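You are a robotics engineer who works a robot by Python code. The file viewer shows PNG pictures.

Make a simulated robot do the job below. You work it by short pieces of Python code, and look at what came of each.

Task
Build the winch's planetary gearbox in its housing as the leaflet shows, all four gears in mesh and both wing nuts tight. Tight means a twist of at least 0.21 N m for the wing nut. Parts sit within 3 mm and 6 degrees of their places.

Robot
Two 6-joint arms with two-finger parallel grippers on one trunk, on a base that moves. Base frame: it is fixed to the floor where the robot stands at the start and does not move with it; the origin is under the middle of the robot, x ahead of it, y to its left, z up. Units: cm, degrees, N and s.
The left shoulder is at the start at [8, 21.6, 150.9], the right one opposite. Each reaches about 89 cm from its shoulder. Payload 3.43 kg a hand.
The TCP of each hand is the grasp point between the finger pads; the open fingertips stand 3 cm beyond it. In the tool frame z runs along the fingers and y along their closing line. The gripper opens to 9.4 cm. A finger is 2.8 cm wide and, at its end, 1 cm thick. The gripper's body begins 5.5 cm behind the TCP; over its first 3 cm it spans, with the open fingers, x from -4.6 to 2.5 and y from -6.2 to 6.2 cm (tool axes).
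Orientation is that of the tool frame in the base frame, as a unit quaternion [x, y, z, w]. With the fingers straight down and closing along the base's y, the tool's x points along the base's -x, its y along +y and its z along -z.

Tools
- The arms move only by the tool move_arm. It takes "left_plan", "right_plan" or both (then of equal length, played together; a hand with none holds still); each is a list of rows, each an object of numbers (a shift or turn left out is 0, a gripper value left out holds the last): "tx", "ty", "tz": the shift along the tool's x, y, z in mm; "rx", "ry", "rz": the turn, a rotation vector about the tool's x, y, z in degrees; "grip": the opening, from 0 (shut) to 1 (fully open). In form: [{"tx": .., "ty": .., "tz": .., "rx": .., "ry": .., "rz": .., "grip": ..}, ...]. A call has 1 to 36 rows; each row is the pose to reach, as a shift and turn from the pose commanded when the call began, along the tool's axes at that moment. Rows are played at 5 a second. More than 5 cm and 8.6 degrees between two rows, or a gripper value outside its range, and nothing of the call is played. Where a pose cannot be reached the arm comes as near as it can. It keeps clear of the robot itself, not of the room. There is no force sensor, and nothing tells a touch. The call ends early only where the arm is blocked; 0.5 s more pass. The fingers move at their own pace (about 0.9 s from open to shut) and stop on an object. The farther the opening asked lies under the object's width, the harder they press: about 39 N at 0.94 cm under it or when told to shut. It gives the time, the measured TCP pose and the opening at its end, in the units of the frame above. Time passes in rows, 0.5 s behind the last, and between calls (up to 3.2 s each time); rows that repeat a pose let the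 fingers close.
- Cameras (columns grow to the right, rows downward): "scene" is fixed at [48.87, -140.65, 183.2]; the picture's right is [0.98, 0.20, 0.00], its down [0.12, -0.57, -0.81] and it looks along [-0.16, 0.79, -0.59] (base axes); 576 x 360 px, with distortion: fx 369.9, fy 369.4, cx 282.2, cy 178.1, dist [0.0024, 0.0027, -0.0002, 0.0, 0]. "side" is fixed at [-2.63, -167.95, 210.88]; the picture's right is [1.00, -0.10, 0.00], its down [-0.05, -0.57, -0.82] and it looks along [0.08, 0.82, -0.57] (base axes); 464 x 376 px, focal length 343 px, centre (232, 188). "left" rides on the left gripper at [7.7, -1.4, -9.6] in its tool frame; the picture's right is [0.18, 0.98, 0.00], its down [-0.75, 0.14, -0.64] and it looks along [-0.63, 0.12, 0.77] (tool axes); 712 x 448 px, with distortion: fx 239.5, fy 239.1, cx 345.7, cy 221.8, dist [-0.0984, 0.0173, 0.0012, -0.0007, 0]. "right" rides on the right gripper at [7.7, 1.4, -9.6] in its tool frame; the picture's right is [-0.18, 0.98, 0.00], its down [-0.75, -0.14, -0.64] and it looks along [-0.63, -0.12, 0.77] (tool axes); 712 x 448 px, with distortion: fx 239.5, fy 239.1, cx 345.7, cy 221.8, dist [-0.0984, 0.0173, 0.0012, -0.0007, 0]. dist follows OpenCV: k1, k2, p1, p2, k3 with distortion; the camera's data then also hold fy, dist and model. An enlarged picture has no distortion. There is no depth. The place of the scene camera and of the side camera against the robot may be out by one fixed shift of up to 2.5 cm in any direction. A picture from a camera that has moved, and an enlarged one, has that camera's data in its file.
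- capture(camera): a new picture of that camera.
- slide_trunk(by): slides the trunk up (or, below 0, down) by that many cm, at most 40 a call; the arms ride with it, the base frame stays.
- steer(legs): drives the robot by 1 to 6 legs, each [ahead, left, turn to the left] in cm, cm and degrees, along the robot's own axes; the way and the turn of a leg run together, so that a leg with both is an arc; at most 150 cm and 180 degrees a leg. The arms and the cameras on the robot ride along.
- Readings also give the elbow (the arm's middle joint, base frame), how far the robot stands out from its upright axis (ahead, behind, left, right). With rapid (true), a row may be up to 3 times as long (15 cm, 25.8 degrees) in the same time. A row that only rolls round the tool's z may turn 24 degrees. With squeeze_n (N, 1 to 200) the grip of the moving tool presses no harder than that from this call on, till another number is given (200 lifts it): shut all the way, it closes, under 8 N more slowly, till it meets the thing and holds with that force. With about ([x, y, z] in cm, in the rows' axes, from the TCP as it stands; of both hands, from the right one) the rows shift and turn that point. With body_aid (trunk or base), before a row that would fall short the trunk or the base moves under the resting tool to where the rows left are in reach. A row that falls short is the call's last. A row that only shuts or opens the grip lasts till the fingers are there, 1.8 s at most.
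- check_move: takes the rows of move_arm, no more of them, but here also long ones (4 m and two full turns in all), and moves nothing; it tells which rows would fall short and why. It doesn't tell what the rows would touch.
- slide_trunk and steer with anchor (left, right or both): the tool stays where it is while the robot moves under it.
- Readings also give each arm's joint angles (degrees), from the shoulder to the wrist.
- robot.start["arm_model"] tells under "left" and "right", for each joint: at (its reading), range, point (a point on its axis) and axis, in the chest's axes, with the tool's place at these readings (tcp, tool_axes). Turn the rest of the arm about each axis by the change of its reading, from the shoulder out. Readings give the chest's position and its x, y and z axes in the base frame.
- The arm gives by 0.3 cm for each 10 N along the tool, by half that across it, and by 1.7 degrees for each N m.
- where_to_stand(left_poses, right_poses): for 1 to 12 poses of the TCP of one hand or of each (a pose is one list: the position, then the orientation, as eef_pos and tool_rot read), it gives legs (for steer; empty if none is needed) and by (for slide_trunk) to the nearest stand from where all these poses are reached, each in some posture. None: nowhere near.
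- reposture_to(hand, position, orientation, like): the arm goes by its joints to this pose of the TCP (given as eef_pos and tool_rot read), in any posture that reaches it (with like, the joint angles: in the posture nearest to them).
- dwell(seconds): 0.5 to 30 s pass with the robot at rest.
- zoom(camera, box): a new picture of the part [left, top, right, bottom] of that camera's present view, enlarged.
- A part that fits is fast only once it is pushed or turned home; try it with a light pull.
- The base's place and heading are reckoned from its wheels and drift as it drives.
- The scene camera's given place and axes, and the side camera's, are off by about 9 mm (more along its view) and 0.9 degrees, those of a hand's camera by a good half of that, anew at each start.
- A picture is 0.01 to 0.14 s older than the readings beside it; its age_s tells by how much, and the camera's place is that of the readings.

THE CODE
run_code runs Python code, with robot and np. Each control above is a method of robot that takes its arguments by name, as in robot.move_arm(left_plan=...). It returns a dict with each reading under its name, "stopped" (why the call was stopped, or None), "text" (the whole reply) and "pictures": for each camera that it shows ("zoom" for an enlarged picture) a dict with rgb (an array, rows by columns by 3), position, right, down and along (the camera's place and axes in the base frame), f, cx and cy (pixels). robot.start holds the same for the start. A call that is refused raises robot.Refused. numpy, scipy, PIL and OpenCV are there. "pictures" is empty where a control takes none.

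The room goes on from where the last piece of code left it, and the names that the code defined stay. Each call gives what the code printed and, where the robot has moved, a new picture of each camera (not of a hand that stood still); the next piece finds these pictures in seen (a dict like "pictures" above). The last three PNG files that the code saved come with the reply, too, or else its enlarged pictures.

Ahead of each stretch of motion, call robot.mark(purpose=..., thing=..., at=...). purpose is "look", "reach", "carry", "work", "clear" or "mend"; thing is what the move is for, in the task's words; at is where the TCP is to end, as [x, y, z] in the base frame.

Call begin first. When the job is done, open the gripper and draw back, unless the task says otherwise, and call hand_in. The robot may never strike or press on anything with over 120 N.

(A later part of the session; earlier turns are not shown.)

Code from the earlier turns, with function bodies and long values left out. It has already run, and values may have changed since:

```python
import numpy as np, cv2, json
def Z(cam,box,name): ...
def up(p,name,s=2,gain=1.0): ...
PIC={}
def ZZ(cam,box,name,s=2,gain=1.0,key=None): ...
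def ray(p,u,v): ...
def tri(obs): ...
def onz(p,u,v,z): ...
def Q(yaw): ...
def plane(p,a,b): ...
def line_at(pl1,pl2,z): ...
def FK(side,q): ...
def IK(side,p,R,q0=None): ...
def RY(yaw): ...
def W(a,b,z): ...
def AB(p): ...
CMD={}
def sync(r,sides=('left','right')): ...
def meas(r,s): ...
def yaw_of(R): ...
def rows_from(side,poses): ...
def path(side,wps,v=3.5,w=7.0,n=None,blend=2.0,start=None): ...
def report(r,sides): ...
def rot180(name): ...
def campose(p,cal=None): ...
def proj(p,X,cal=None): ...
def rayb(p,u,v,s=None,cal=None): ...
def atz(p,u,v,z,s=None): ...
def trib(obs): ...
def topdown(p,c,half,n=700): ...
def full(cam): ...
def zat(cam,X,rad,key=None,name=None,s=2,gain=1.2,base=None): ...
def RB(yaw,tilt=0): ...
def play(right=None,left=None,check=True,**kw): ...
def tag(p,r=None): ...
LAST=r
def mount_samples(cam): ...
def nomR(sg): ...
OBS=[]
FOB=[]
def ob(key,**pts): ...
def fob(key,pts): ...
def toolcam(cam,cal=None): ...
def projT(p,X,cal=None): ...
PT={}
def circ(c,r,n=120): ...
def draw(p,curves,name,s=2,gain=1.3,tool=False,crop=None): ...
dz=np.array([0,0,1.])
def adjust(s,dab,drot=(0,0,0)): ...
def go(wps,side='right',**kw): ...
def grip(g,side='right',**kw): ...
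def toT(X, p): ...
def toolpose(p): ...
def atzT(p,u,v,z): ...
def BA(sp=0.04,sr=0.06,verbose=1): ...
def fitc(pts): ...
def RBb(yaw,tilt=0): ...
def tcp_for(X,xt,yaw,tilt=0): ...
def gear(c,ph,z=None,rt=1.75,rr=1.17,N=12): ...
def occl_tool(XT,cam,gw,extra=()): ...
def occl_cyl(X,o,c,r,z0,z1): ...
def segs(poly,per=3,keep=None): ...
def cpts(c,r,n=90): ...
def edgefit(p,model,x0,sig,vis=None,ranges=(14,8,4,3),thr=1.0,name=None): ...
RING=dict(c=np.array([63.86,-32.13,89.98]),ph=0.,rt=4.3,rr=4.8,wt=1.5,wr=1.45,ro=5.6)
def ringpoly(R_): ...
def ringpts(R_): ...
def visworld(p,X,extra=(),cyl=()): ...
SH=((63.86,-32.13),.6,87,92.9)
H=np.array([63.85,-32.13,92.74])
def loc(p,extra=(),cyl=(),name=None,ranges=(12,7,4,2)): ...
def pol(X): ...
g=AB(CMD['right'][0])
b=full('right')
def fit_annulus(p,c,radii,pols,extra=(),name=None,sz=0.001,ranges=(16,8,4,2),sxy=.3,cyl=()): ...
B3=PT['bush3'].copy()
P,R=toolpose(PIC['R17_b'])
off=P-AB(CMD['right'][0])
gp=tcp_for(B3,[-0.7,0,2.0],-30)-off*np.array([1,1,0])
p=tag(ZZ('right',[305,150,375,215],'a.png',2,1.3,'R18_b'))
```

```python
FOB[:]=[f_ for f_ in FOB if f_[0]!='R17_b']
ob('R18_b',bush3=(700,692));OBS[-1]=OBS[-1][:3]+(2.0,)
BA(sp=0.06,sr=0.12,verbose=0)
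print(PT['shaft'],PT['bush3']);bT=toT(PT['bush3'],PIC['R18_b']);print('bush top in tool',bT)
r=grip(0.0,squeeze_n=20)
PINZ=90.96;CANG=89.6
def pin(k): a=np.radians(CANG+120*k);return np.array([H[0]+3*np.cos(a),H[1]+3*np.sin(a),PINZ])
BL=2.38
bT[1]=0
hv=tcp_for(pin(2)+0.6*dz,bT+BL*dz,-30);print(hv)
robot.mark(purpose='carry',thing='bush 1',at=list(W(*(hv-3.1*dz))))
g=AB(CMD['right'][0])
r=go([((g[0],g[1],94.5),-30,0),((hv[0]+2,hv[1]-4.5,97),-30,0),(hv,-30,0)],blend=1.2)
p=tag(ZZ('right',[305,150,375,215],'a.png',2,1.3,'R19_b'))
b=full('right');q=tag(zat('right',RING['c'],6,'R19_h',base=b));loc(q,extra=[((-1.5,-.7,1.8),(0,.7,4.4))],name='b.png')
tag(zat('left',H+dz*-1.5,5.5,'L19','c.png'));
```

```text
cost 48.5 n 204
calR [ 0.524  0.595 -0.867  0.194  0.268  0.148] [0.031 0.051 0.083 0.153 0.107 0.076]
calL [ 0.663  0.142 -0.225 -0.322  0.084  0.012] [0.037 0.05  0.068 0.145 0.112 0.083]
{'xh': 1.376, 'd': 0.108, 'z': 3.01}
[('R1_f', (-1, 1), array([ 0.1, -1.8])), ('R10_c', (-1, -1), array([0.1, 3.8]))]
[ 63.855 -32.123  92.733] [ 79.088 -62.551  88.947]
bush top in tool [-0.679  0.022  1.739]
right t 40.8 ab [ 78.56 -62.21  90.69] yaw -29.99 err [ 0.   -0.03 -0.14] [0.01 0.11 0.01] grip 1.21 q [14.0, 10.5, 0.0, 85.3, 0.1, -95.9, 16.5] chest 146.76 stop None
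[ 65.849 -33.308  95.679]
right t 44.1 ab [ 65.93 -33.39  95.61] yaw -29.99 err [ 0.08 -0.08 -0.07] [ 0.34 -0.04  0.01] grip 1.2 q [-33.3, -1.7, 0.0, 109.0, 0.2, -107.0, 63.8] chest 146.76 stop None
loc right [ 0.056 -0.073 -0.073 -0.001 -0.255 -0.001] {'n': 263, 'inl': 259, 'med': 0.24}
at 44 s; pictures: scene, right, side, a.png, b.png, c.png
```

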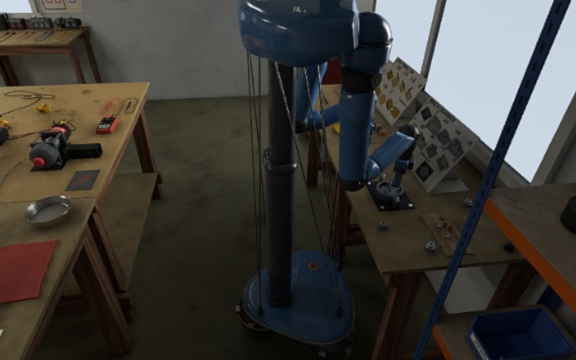

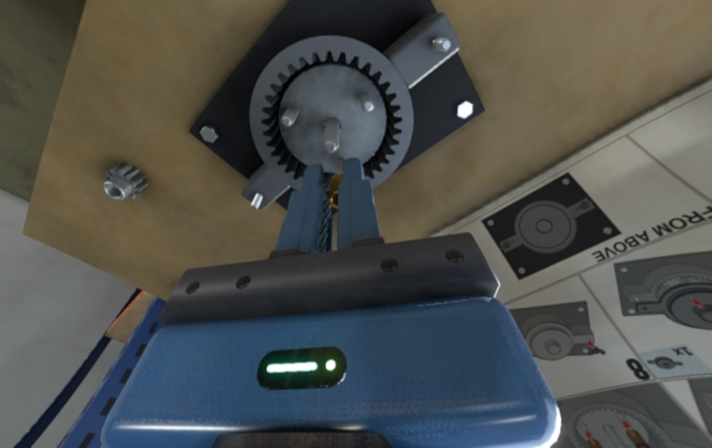

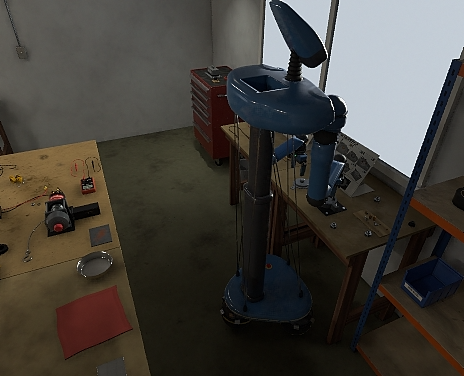

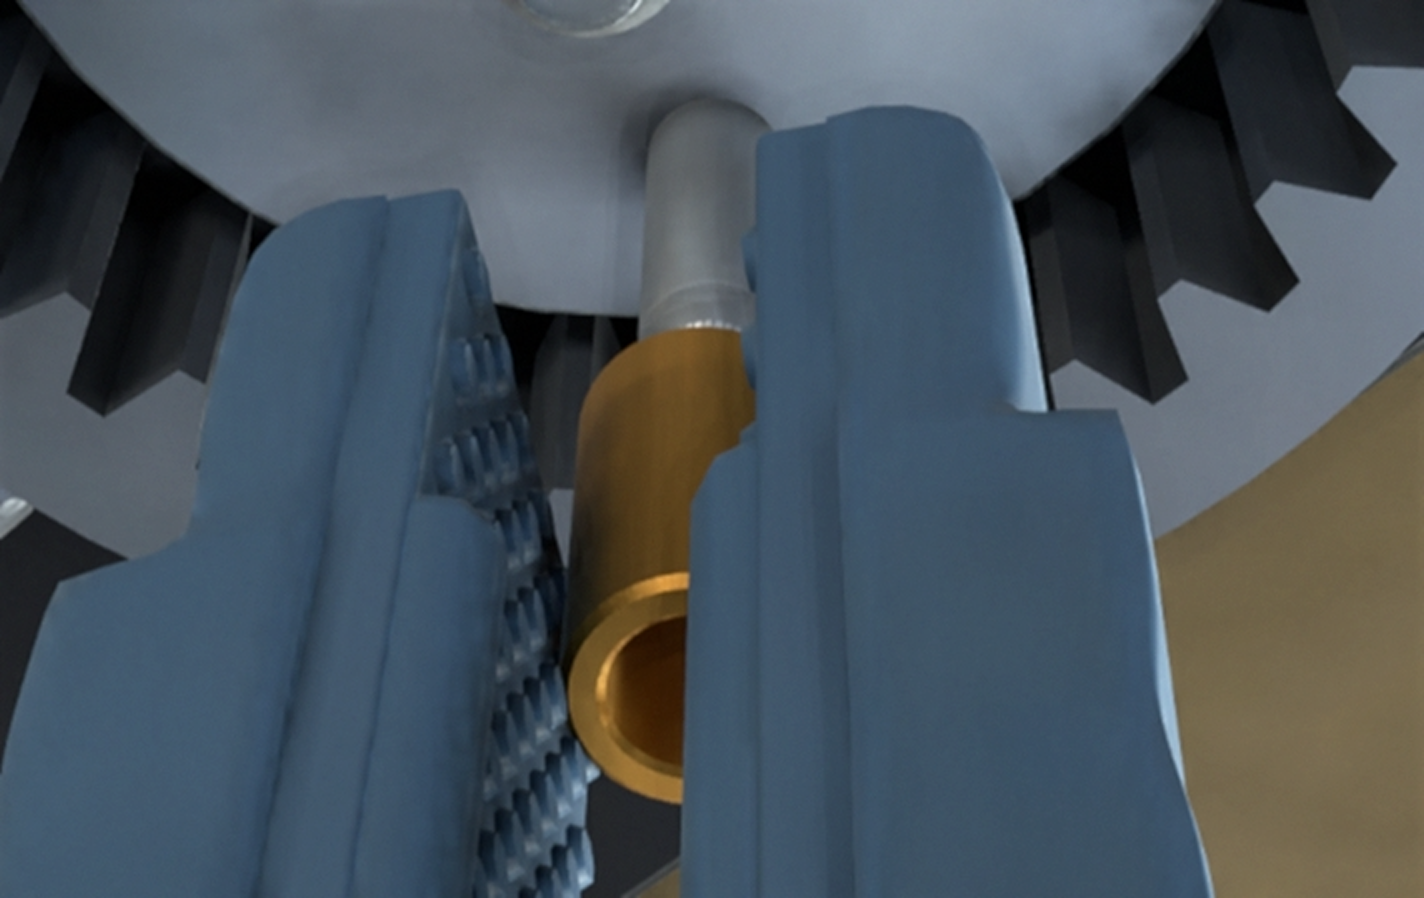

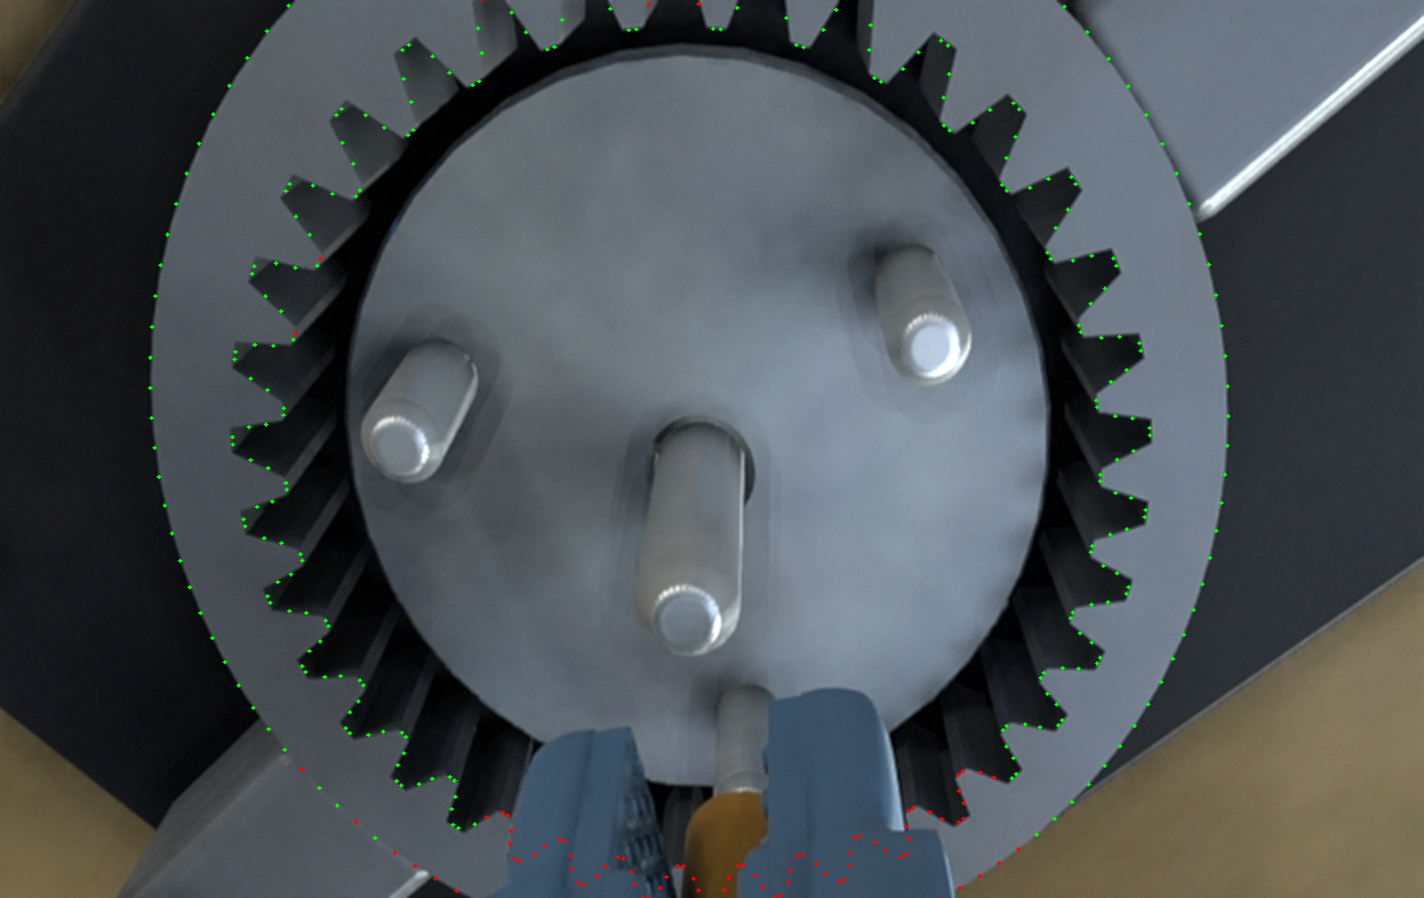

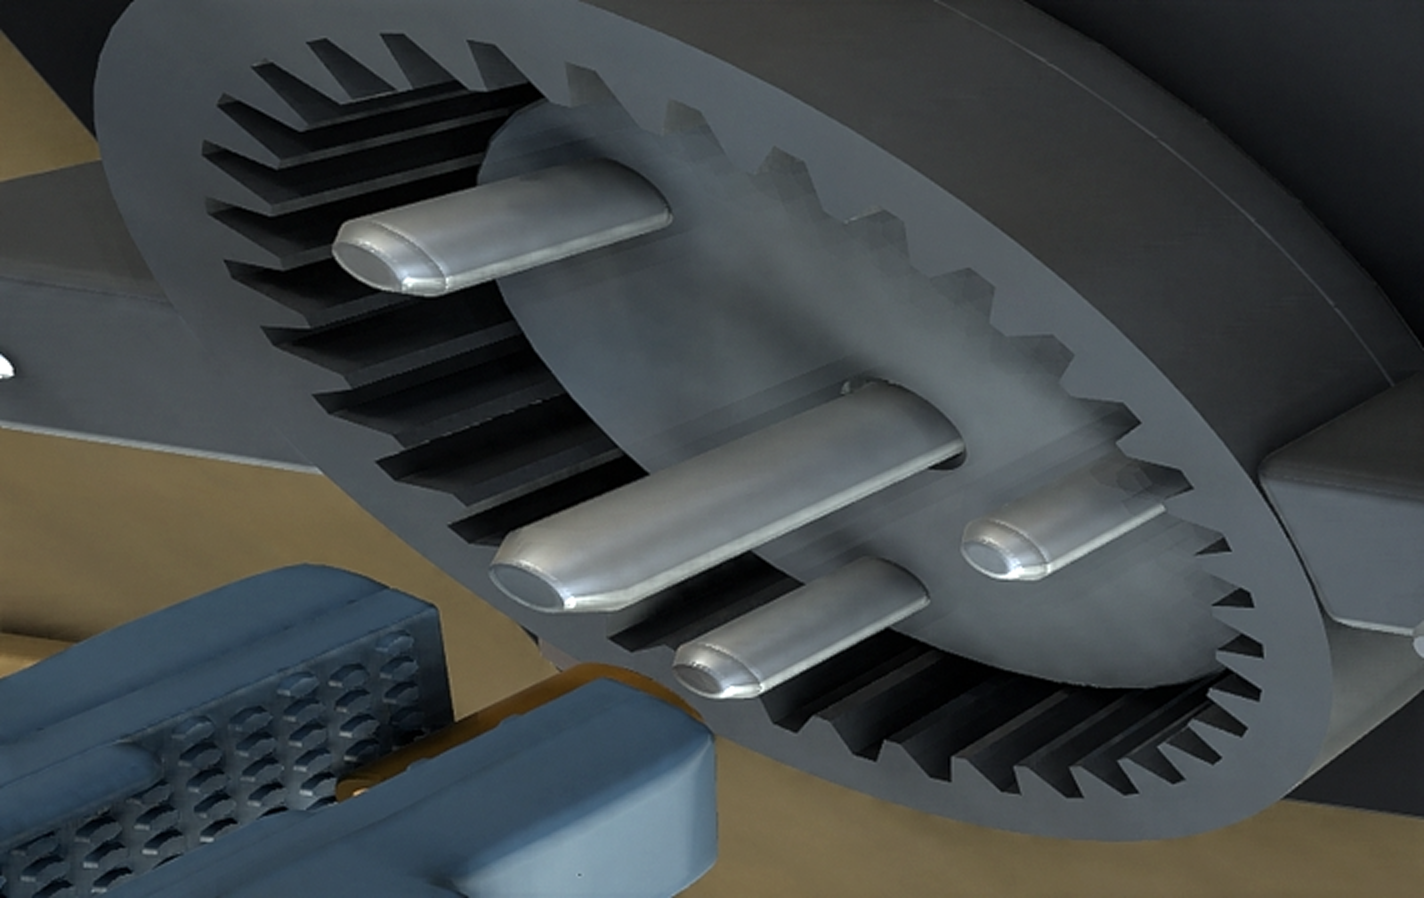

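```python
loc(PIC['L19']);q=PIC['R19_h'];l=PIC['L19']
pA=trib([(q,933,350),(l,986,557)]);pB=trib([(q,399,445),(l,366,265)]);sh=trib([(q,686,623),(l,528,587)])
print(pA,pol(pA[0]),pB,pol(pB[0]),sh)
pC=atz(l,701,678,(pA[0][2]+pB[0][2])/2);print(pC,pol(pC),pin(2))
p=PIC['R19_b'];top=atzT(p,703,696,bT[2]);print('top',top)
P,R=toolpose(p);bot=P+R@(top+BL*dz);print('bottom',bot,P-AB(CMD['right'][0]))
draw(p,[circ(P+R@top,.6),circ(P+R@top,.47),circ(bot,.64),circ(pin(2)-.4*dz,.4),circ(pin(2)-2.53*dz,.4)],'a.png');
```

```text
loc left [ 0.025 -0.058 -0.052  0.065 -0.134  0.002] {'n': 351, 'inl': 341, 'med': 0.25}
(array([ 63.893, -29.152,  90.971]), array([0.029, 0.029])) (np.float64(2.979), np.float64(89.17)) (array([ 61.233, -33.564,  91.002]), array([0.005, 0.005])) (np.float64(2.984), np.float64(-151.28)) (array([ 63.863, -32.146,  92.707]), array([0.005, 0.005]))
[ 66.375 -33.594  90.986] (np.float64(2.918), np.float64(-30.1)) [ 66.438 -33.648  90.96 ]
top [-0.708  0.035  1.739]
bottom [ 66.465 -33.684  91.546] [-0.036 -0.079 -0.015]
at 44 s; pictures: a.png
```

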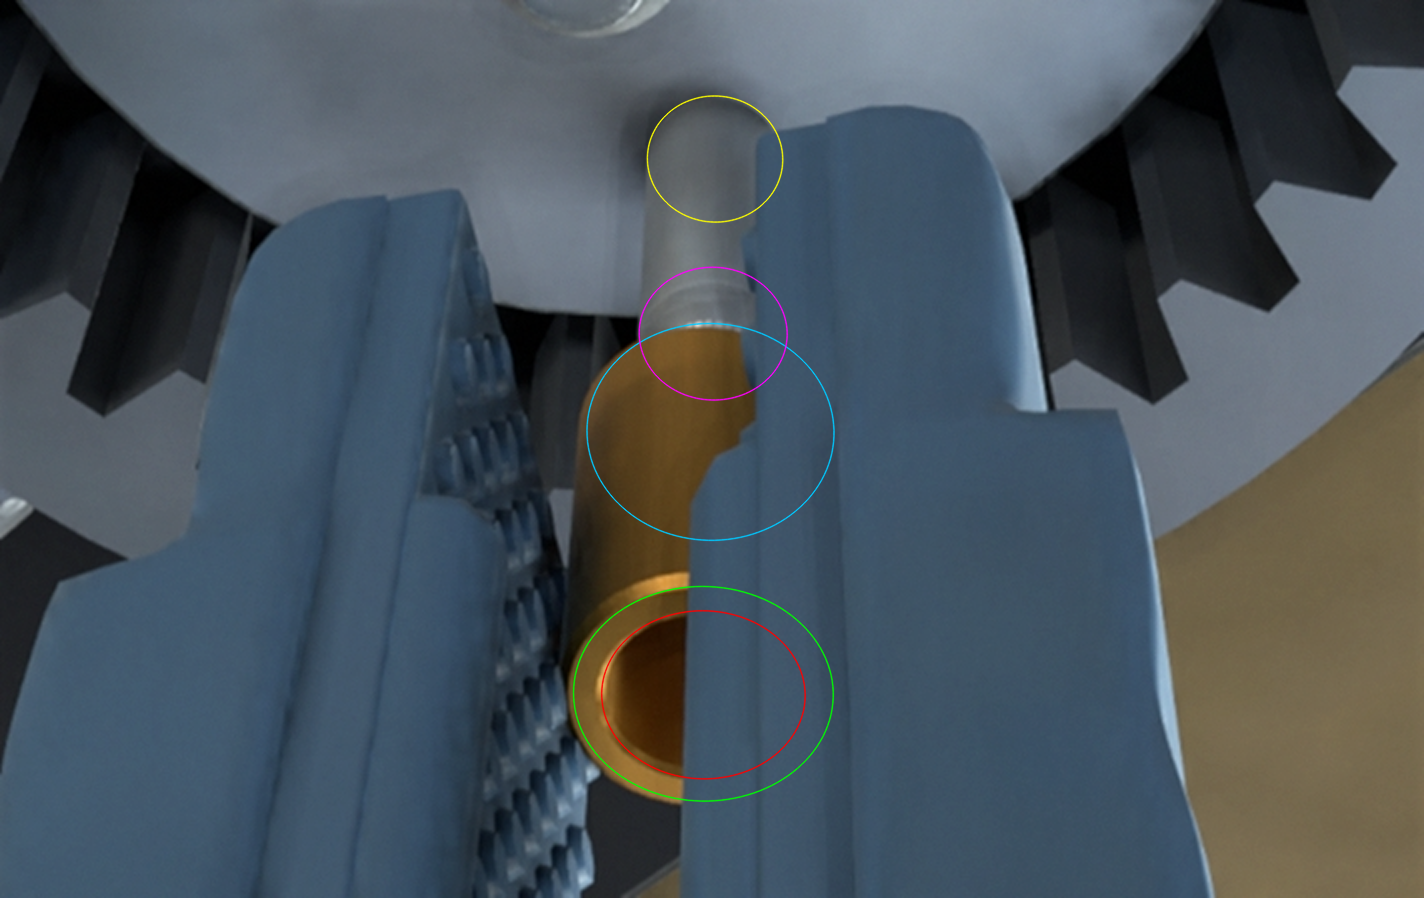

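```python
g=AB(CMD['right'][0])+np.array([-0.01,0.03,0])
r=go([(g-0.3*dz,-30,0),(g-3.08*dz,-30,0)],v=0.7,blend=0.2)
p=tag(ZZ('right',[305,150,375,215],'a.png',2,1.3,'R20_b'))
def same(p,q,box):
    a=p['rgb'][box[1]//2:box[3]//2,box[0]//2:box[2]//2].astype(np.float32);b_=q['rgb'].astype(np.float32)
    fa=lambda im:im[...,0]-im[...,2]
    m=cv2.matchTemplate(fa(b_),fa(a),cv2.TM_CCOEFF_NORMED);j=np.unravel_index(m.argmax(),m.shape);return j[1]-box[0]//2,j[0]-box[1]//2,round(float(m.max()),2)
sft=same(PIC['R19_b'],p,(560,560,690,810));print('slip px',sft)
if abs(sft[1])<8 and abs(LAST['right_eef_pos'][2]-CMD['right'][0][2])<0.3:
    robot.mark(purpose='clear',thing='bush 1',at=list(CMD['right'][0]))
    r=grip(0.18)
    p=tag(ZZ('right',[305,150,375,215],'b.png',2,1.3,'R21_b'))
```

```text
right t 45.9 ab [ 65.82 -33.17  92.7 ] yaw -29.99 err [-0.02  0.11  0.1 ] [ 0.23 -0.02  0.01] grip 1.2 q [-33.3, -2.3, 0.0, 104.0, 0.2, -101.6, 63.7] chest 146.75 stop None
slip px (np.int64(-1), np.int64(0), 0.88)
right t 47.1 ab [ 65.86 -33.16  92.72] yaw -29.99 err [0.02 0.12 0.12] [ 0.23 -0.02  0.01] grip 1.72 q [-33.3, -2.2, 0.0, 104.0, 0.2, -101.6, 63.7] chest 146.76 stop None
at 47 s; pictures: scene, right, side, a.png, b.png
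```

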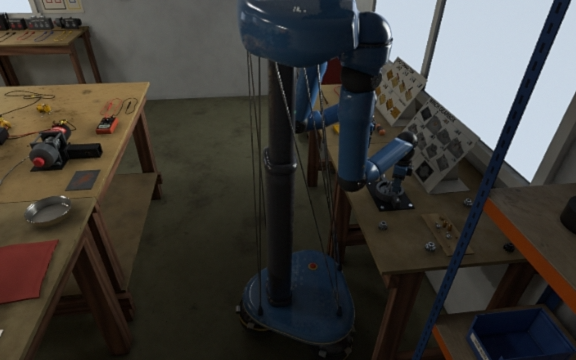

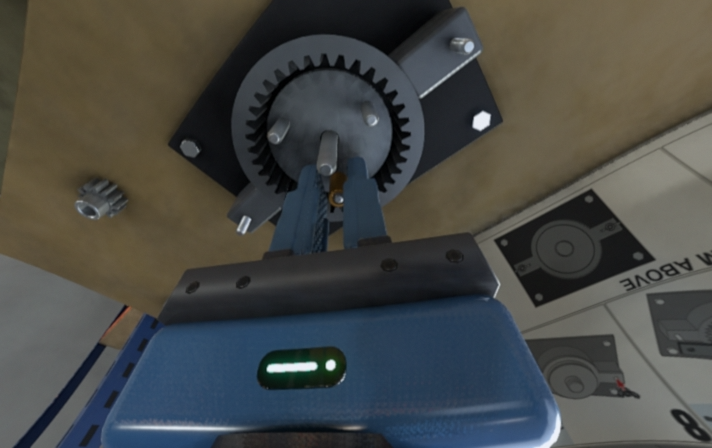

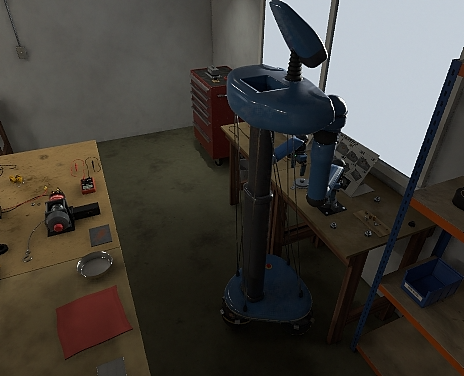

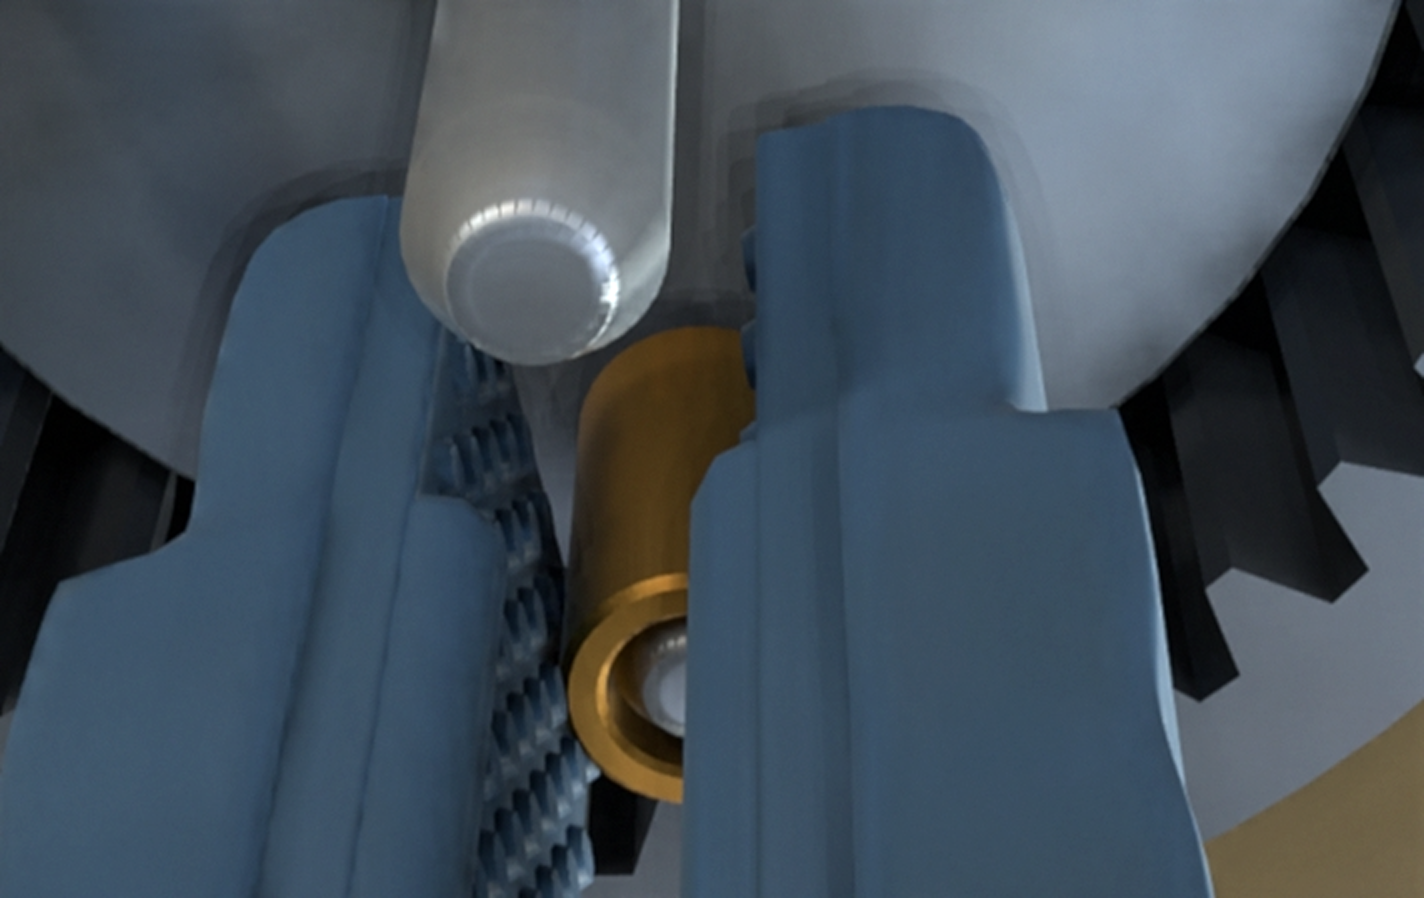

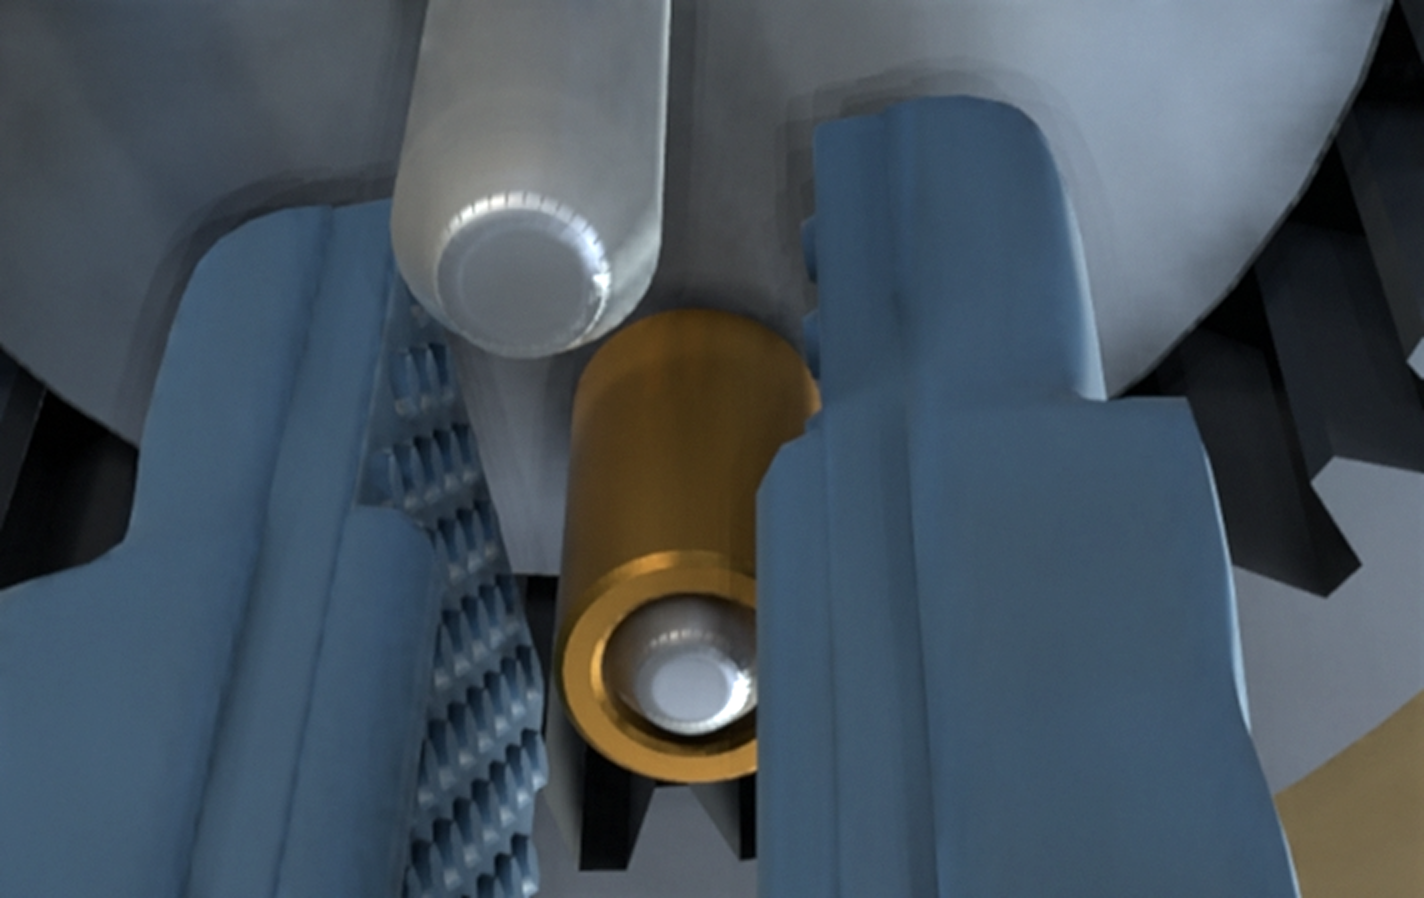

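```python
g=AB(CMD['right'][0])
B2=PT['bush2'].copy()
gp=tcp_for(B2,[0.7,0,1.9],-63);print(gp)
robot.mark(purpose='reach',thing='bush 2',at=list(W(*gp)))
r=go([((g[0],g[1],96.8),-30,0.18),((72,-45,96.3),-47,0.24),(gp+3.2*dz,-63,0.24)],blend=0.8)
b=full('right')
p=tag(zat('right',B2+[-0.4,0.8,-0.5],3.3,'R22_b',base=b))
draw(p,[circ(B2,.6),circ(PT['bush1b'],.6)],'a.png')
tag(zat('left',H+dz*-2.5,5.5,'L22','c.png'));
```

```text
[ 78.966 -56.595  90.844]
right t 50.1 ab [ 79.02 -56.64  93.99] yaw -62.98 err [ 0.06 -0.04 -0.05] [0.19 0.17 0.02] grip 2.2 q [6.4, 10.0, 0.0, 91.8, 0.1, -101.9, 57.1] chest 146.76 stop None
at 50 s; pictures: scene, right, side, a.png, c.png
```

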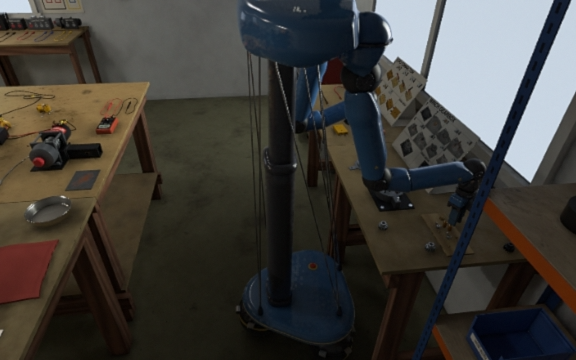

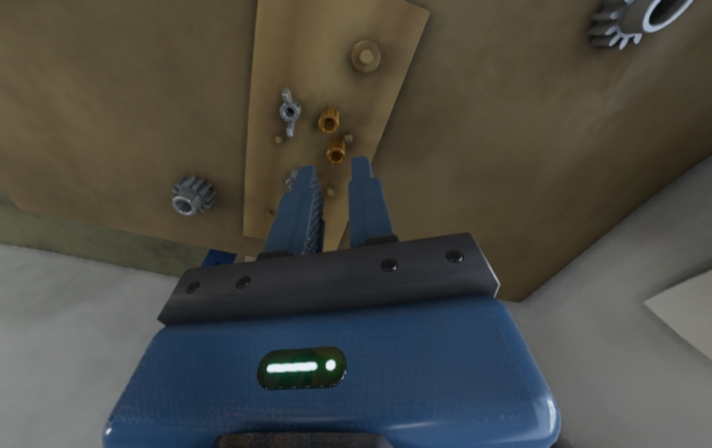

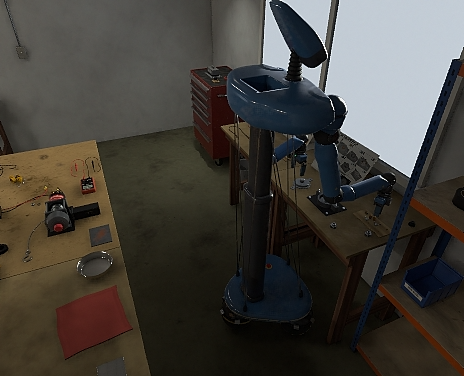

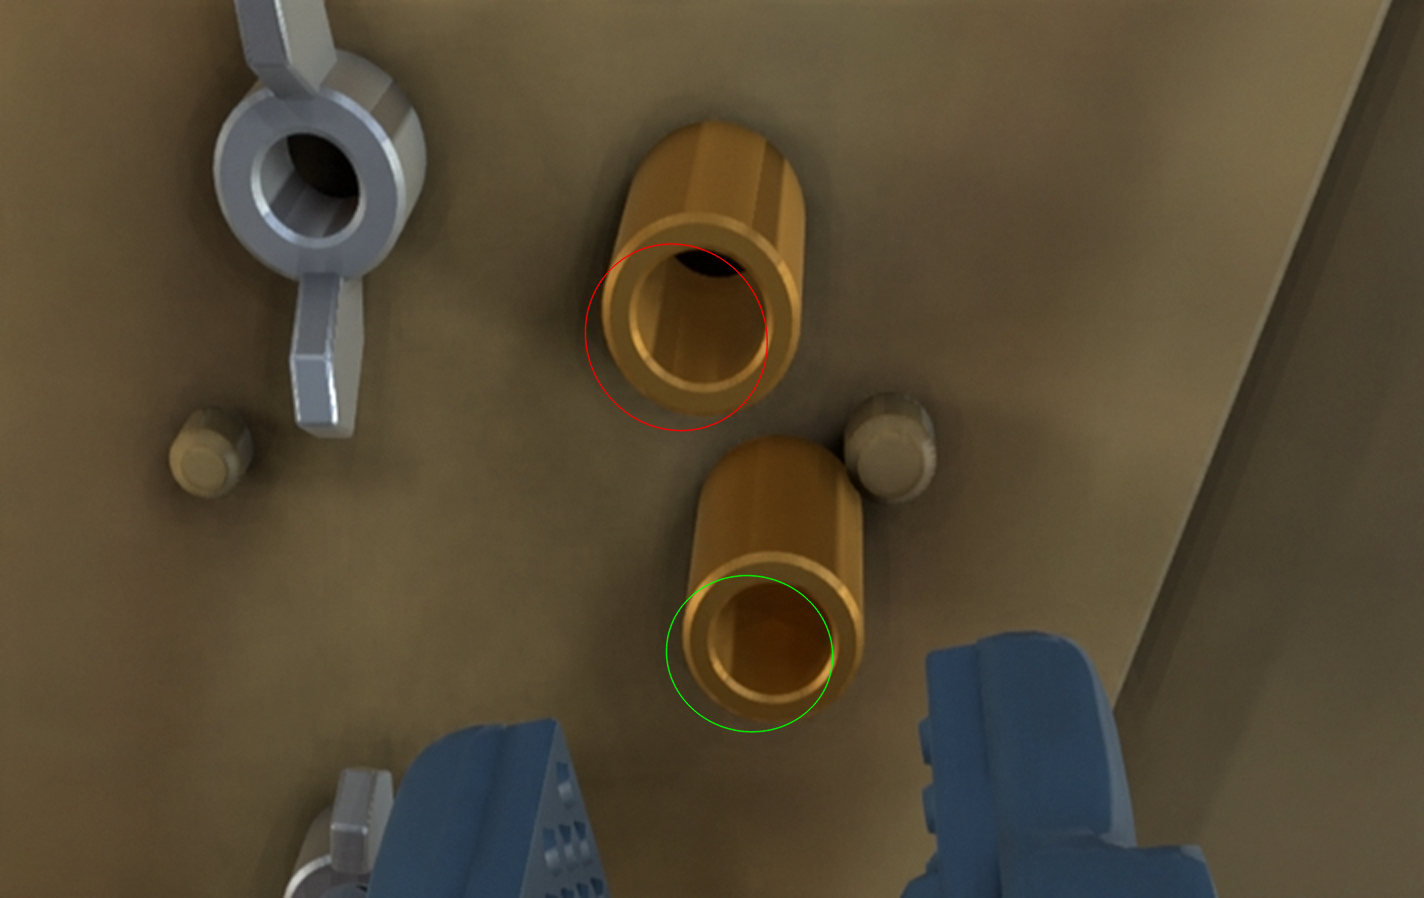

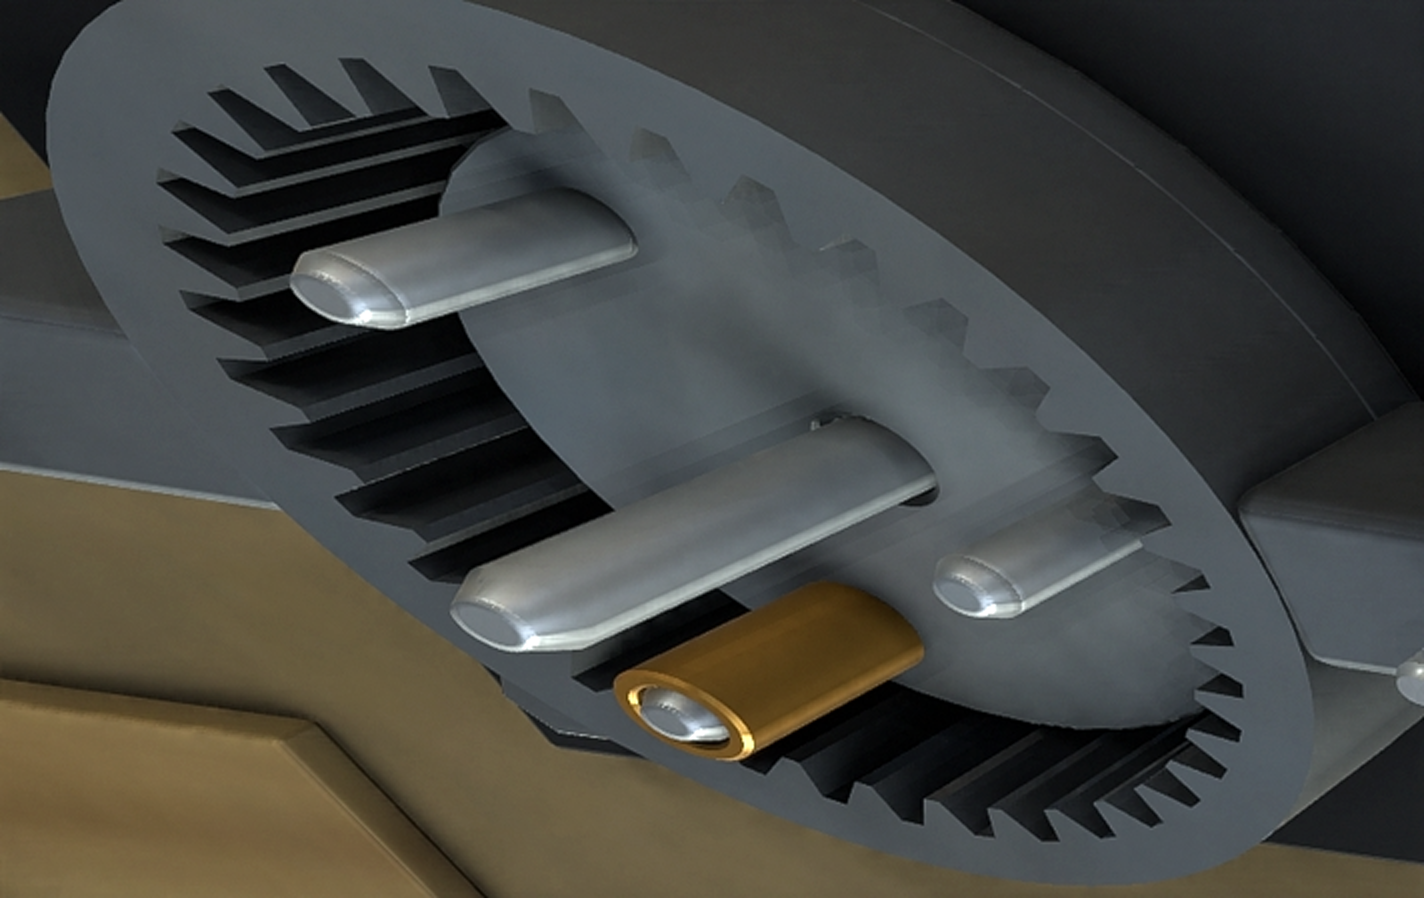

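```python
ob('R22_b',bush2=(773,641),bush1b=(701,320),nut1=(307,190))
BA(sp=0.07,sr=0.12,verbose=0)
p=PIC['R22_b'];B2=PT['bush2'].copy();P,R=toolpose(p);off=P-AB(CMD['right'][0]);print(B2,PT['shaft'],'true-cmd',off,p['dp'],p['dr'])
gp=tcp_for(B2,[0.7,0,1.9],-63)-off;print(gp)
r=go([(gp,-63,0.24)],v=1.3)
p=tag(ZZ('right',[300,120,375,205],'a.png',2,1.3,'R23_b'));print(toT(B2,p))
draw(p,[circ(B2,.6),circ(B2,.47),circ(B2-2.38*dz,.63)],'a.png');
```

```text
cost 48.5 n 210
calR [ 0.519  0.58  -0.8    0.183  0.278  0.14 ] [0.031 0.051 0.08  0.154 0.111 0.078]
calL [ 0.646  0.135 -0.193 -0.332  0.136  0.017] [0.036 0.051 0.067 0.148 0.112 0.085]
{'xh': 1.37, 'd': 0.098, 'z': 3.009}
[('R1_f', (-1, 1), array([ 0.3, -1.9])), ('R10_c', (-1, -1), array([0.1, 3.7]))]
[ 78.703 -55.974  88.871] [ 63.886 -32.123  92.68 ] true-cmd [ 0.055 -0.014 -0.062] [-0.069 -0.106 -0.02 ] [-0.06   0.041 -0.029]
[ 78.965 -56.583  90.833]
right t 51.4 ab [ 79.   -56.55  90.72] yaw -62.98 err [ 0.03  0.03 -0.11] [0.04 0.11 0.02] grip 2.2 q [6.4, 9.7, 0.0, 86.4, 0.1, -96.2, 57.1] chest 146.75 stop None
[0.717 0.107 1.792]
at 51 s; pictures: scene, right, side, a.png
```

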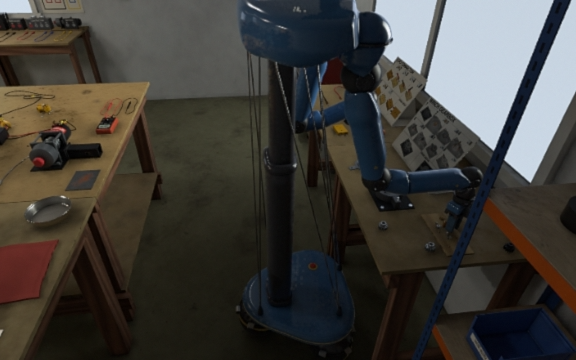

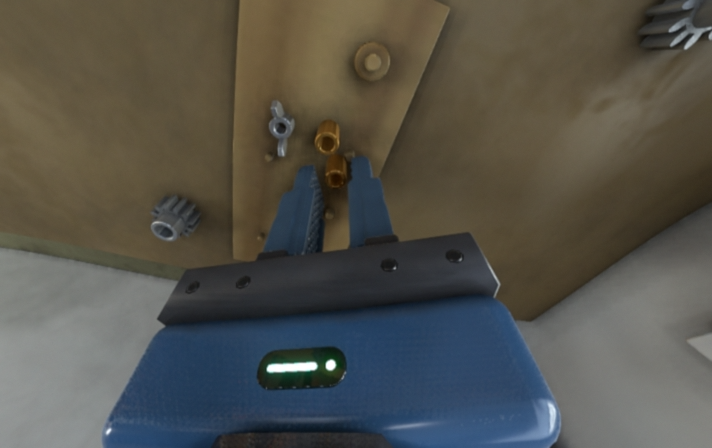

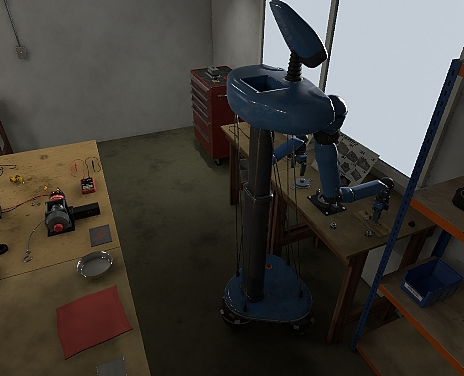

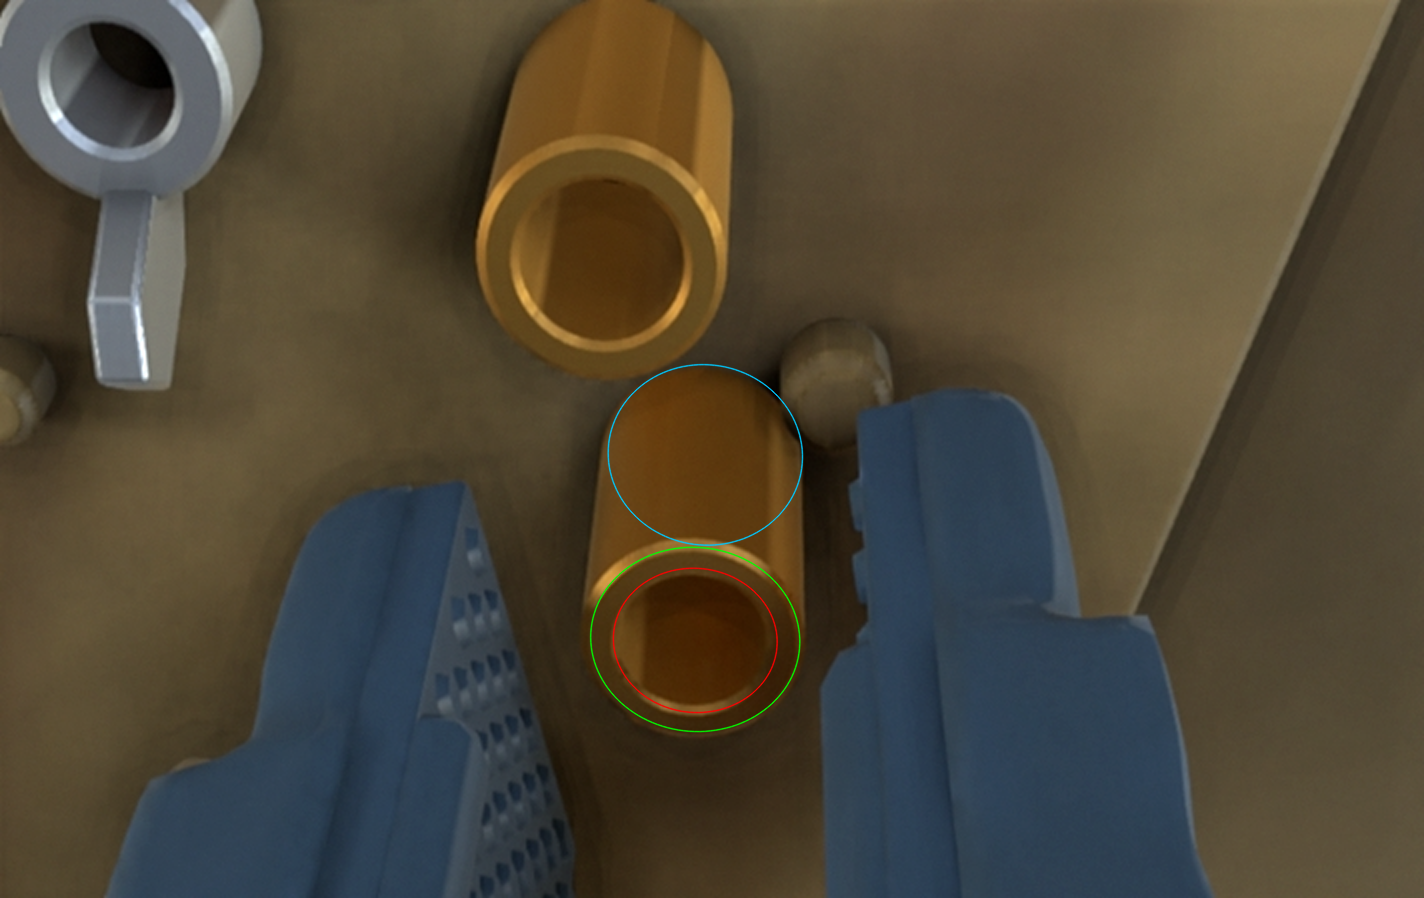

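```python
bT=toT(B2,PIC['R23_b']);bT[1]=0.02;print(bT)
r=grip(0.0,squeeze_n=20)
CANG=89.2
hv=tcp_for(pin(0)+0.6*dz,bT+BL*dz,-90);print(hv)
robot.mark(purpose='carry',thing='bush 2',at=list(W(*(hv-3.1*dz))))
g=AB(CMD['right'][0])
r=go([((g[0],g[1],94.8),-63,0),((68,-37,98),-82,0),((hv[0],hv[1],97.8),-90,0),(hv,-90,0)],blend=1.0)
p=tag(ZZ('right',[300,120,375,205],'a.png',2,1.3,'R24_b'))
b=full('right');q=tag(zat('right',RING['c'],6,'R24_h',base=b));loc(q,extra=[((0,-.7,1.7),(1.4,.7,4.3))])
l=tag(zat('left',H+dz*-1.5,5.5,'L24'));loc(l)
P,R=toolpose(p);bot=P+R@(bT+BL*dz);print('bottom',bot,pin(0),P-AB(CMD['right'][0]))
cv=[circ(P+R@bT,.6),circ(P+R@bT,.47),circ(bot,.63),circ(pin(0),.22),circ(pin(0)-2.53*dz,.4)]
draw(p,cv,'a.png');draw(l,cv,'c.png');
```

```text
[0.717 0.02  1.792]
right t 52.6 ab [ 79.02 -56.56  90.71] yaw -62.98 err [ 0.06  0.02 -0.12] [0.04 0.11 0.02] grip 1.19 q [6.4, 9.7, 0.0, 86.3, 0.1, -96.1, 57.1] chest 146.76 stop None
[ 63.872 -29.847  95.732]
right t 56.0 ab [ 63.83 -29.82  95.74] yaw -90.04 err [-0.05  0.03  0.01] [ 0.32  0.05 -0.04] grip 1.19 q [-39.9, -1.0, 0.0, 108.3, 0.2, -107.0, 130.4] chest 146.76 stop None
loc right [ 0.073  0.1    0.035 -0.008 -0.018  0.056] {'n': 239, 'inl': 236, 'med': 0.25}
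loc left [-0.15  -0.896 -0.275  0.952 -1.571  0.013] {'n': 193, 'inl': 148, 'med': 0.47}
bottom [ 63.829 -29.218  91.675] [ 63.892 -29.13   90.96 ] [-0.075 -0.121  0.109]
at 56 s; pictures: scene, right, side, a.png, c.png
```

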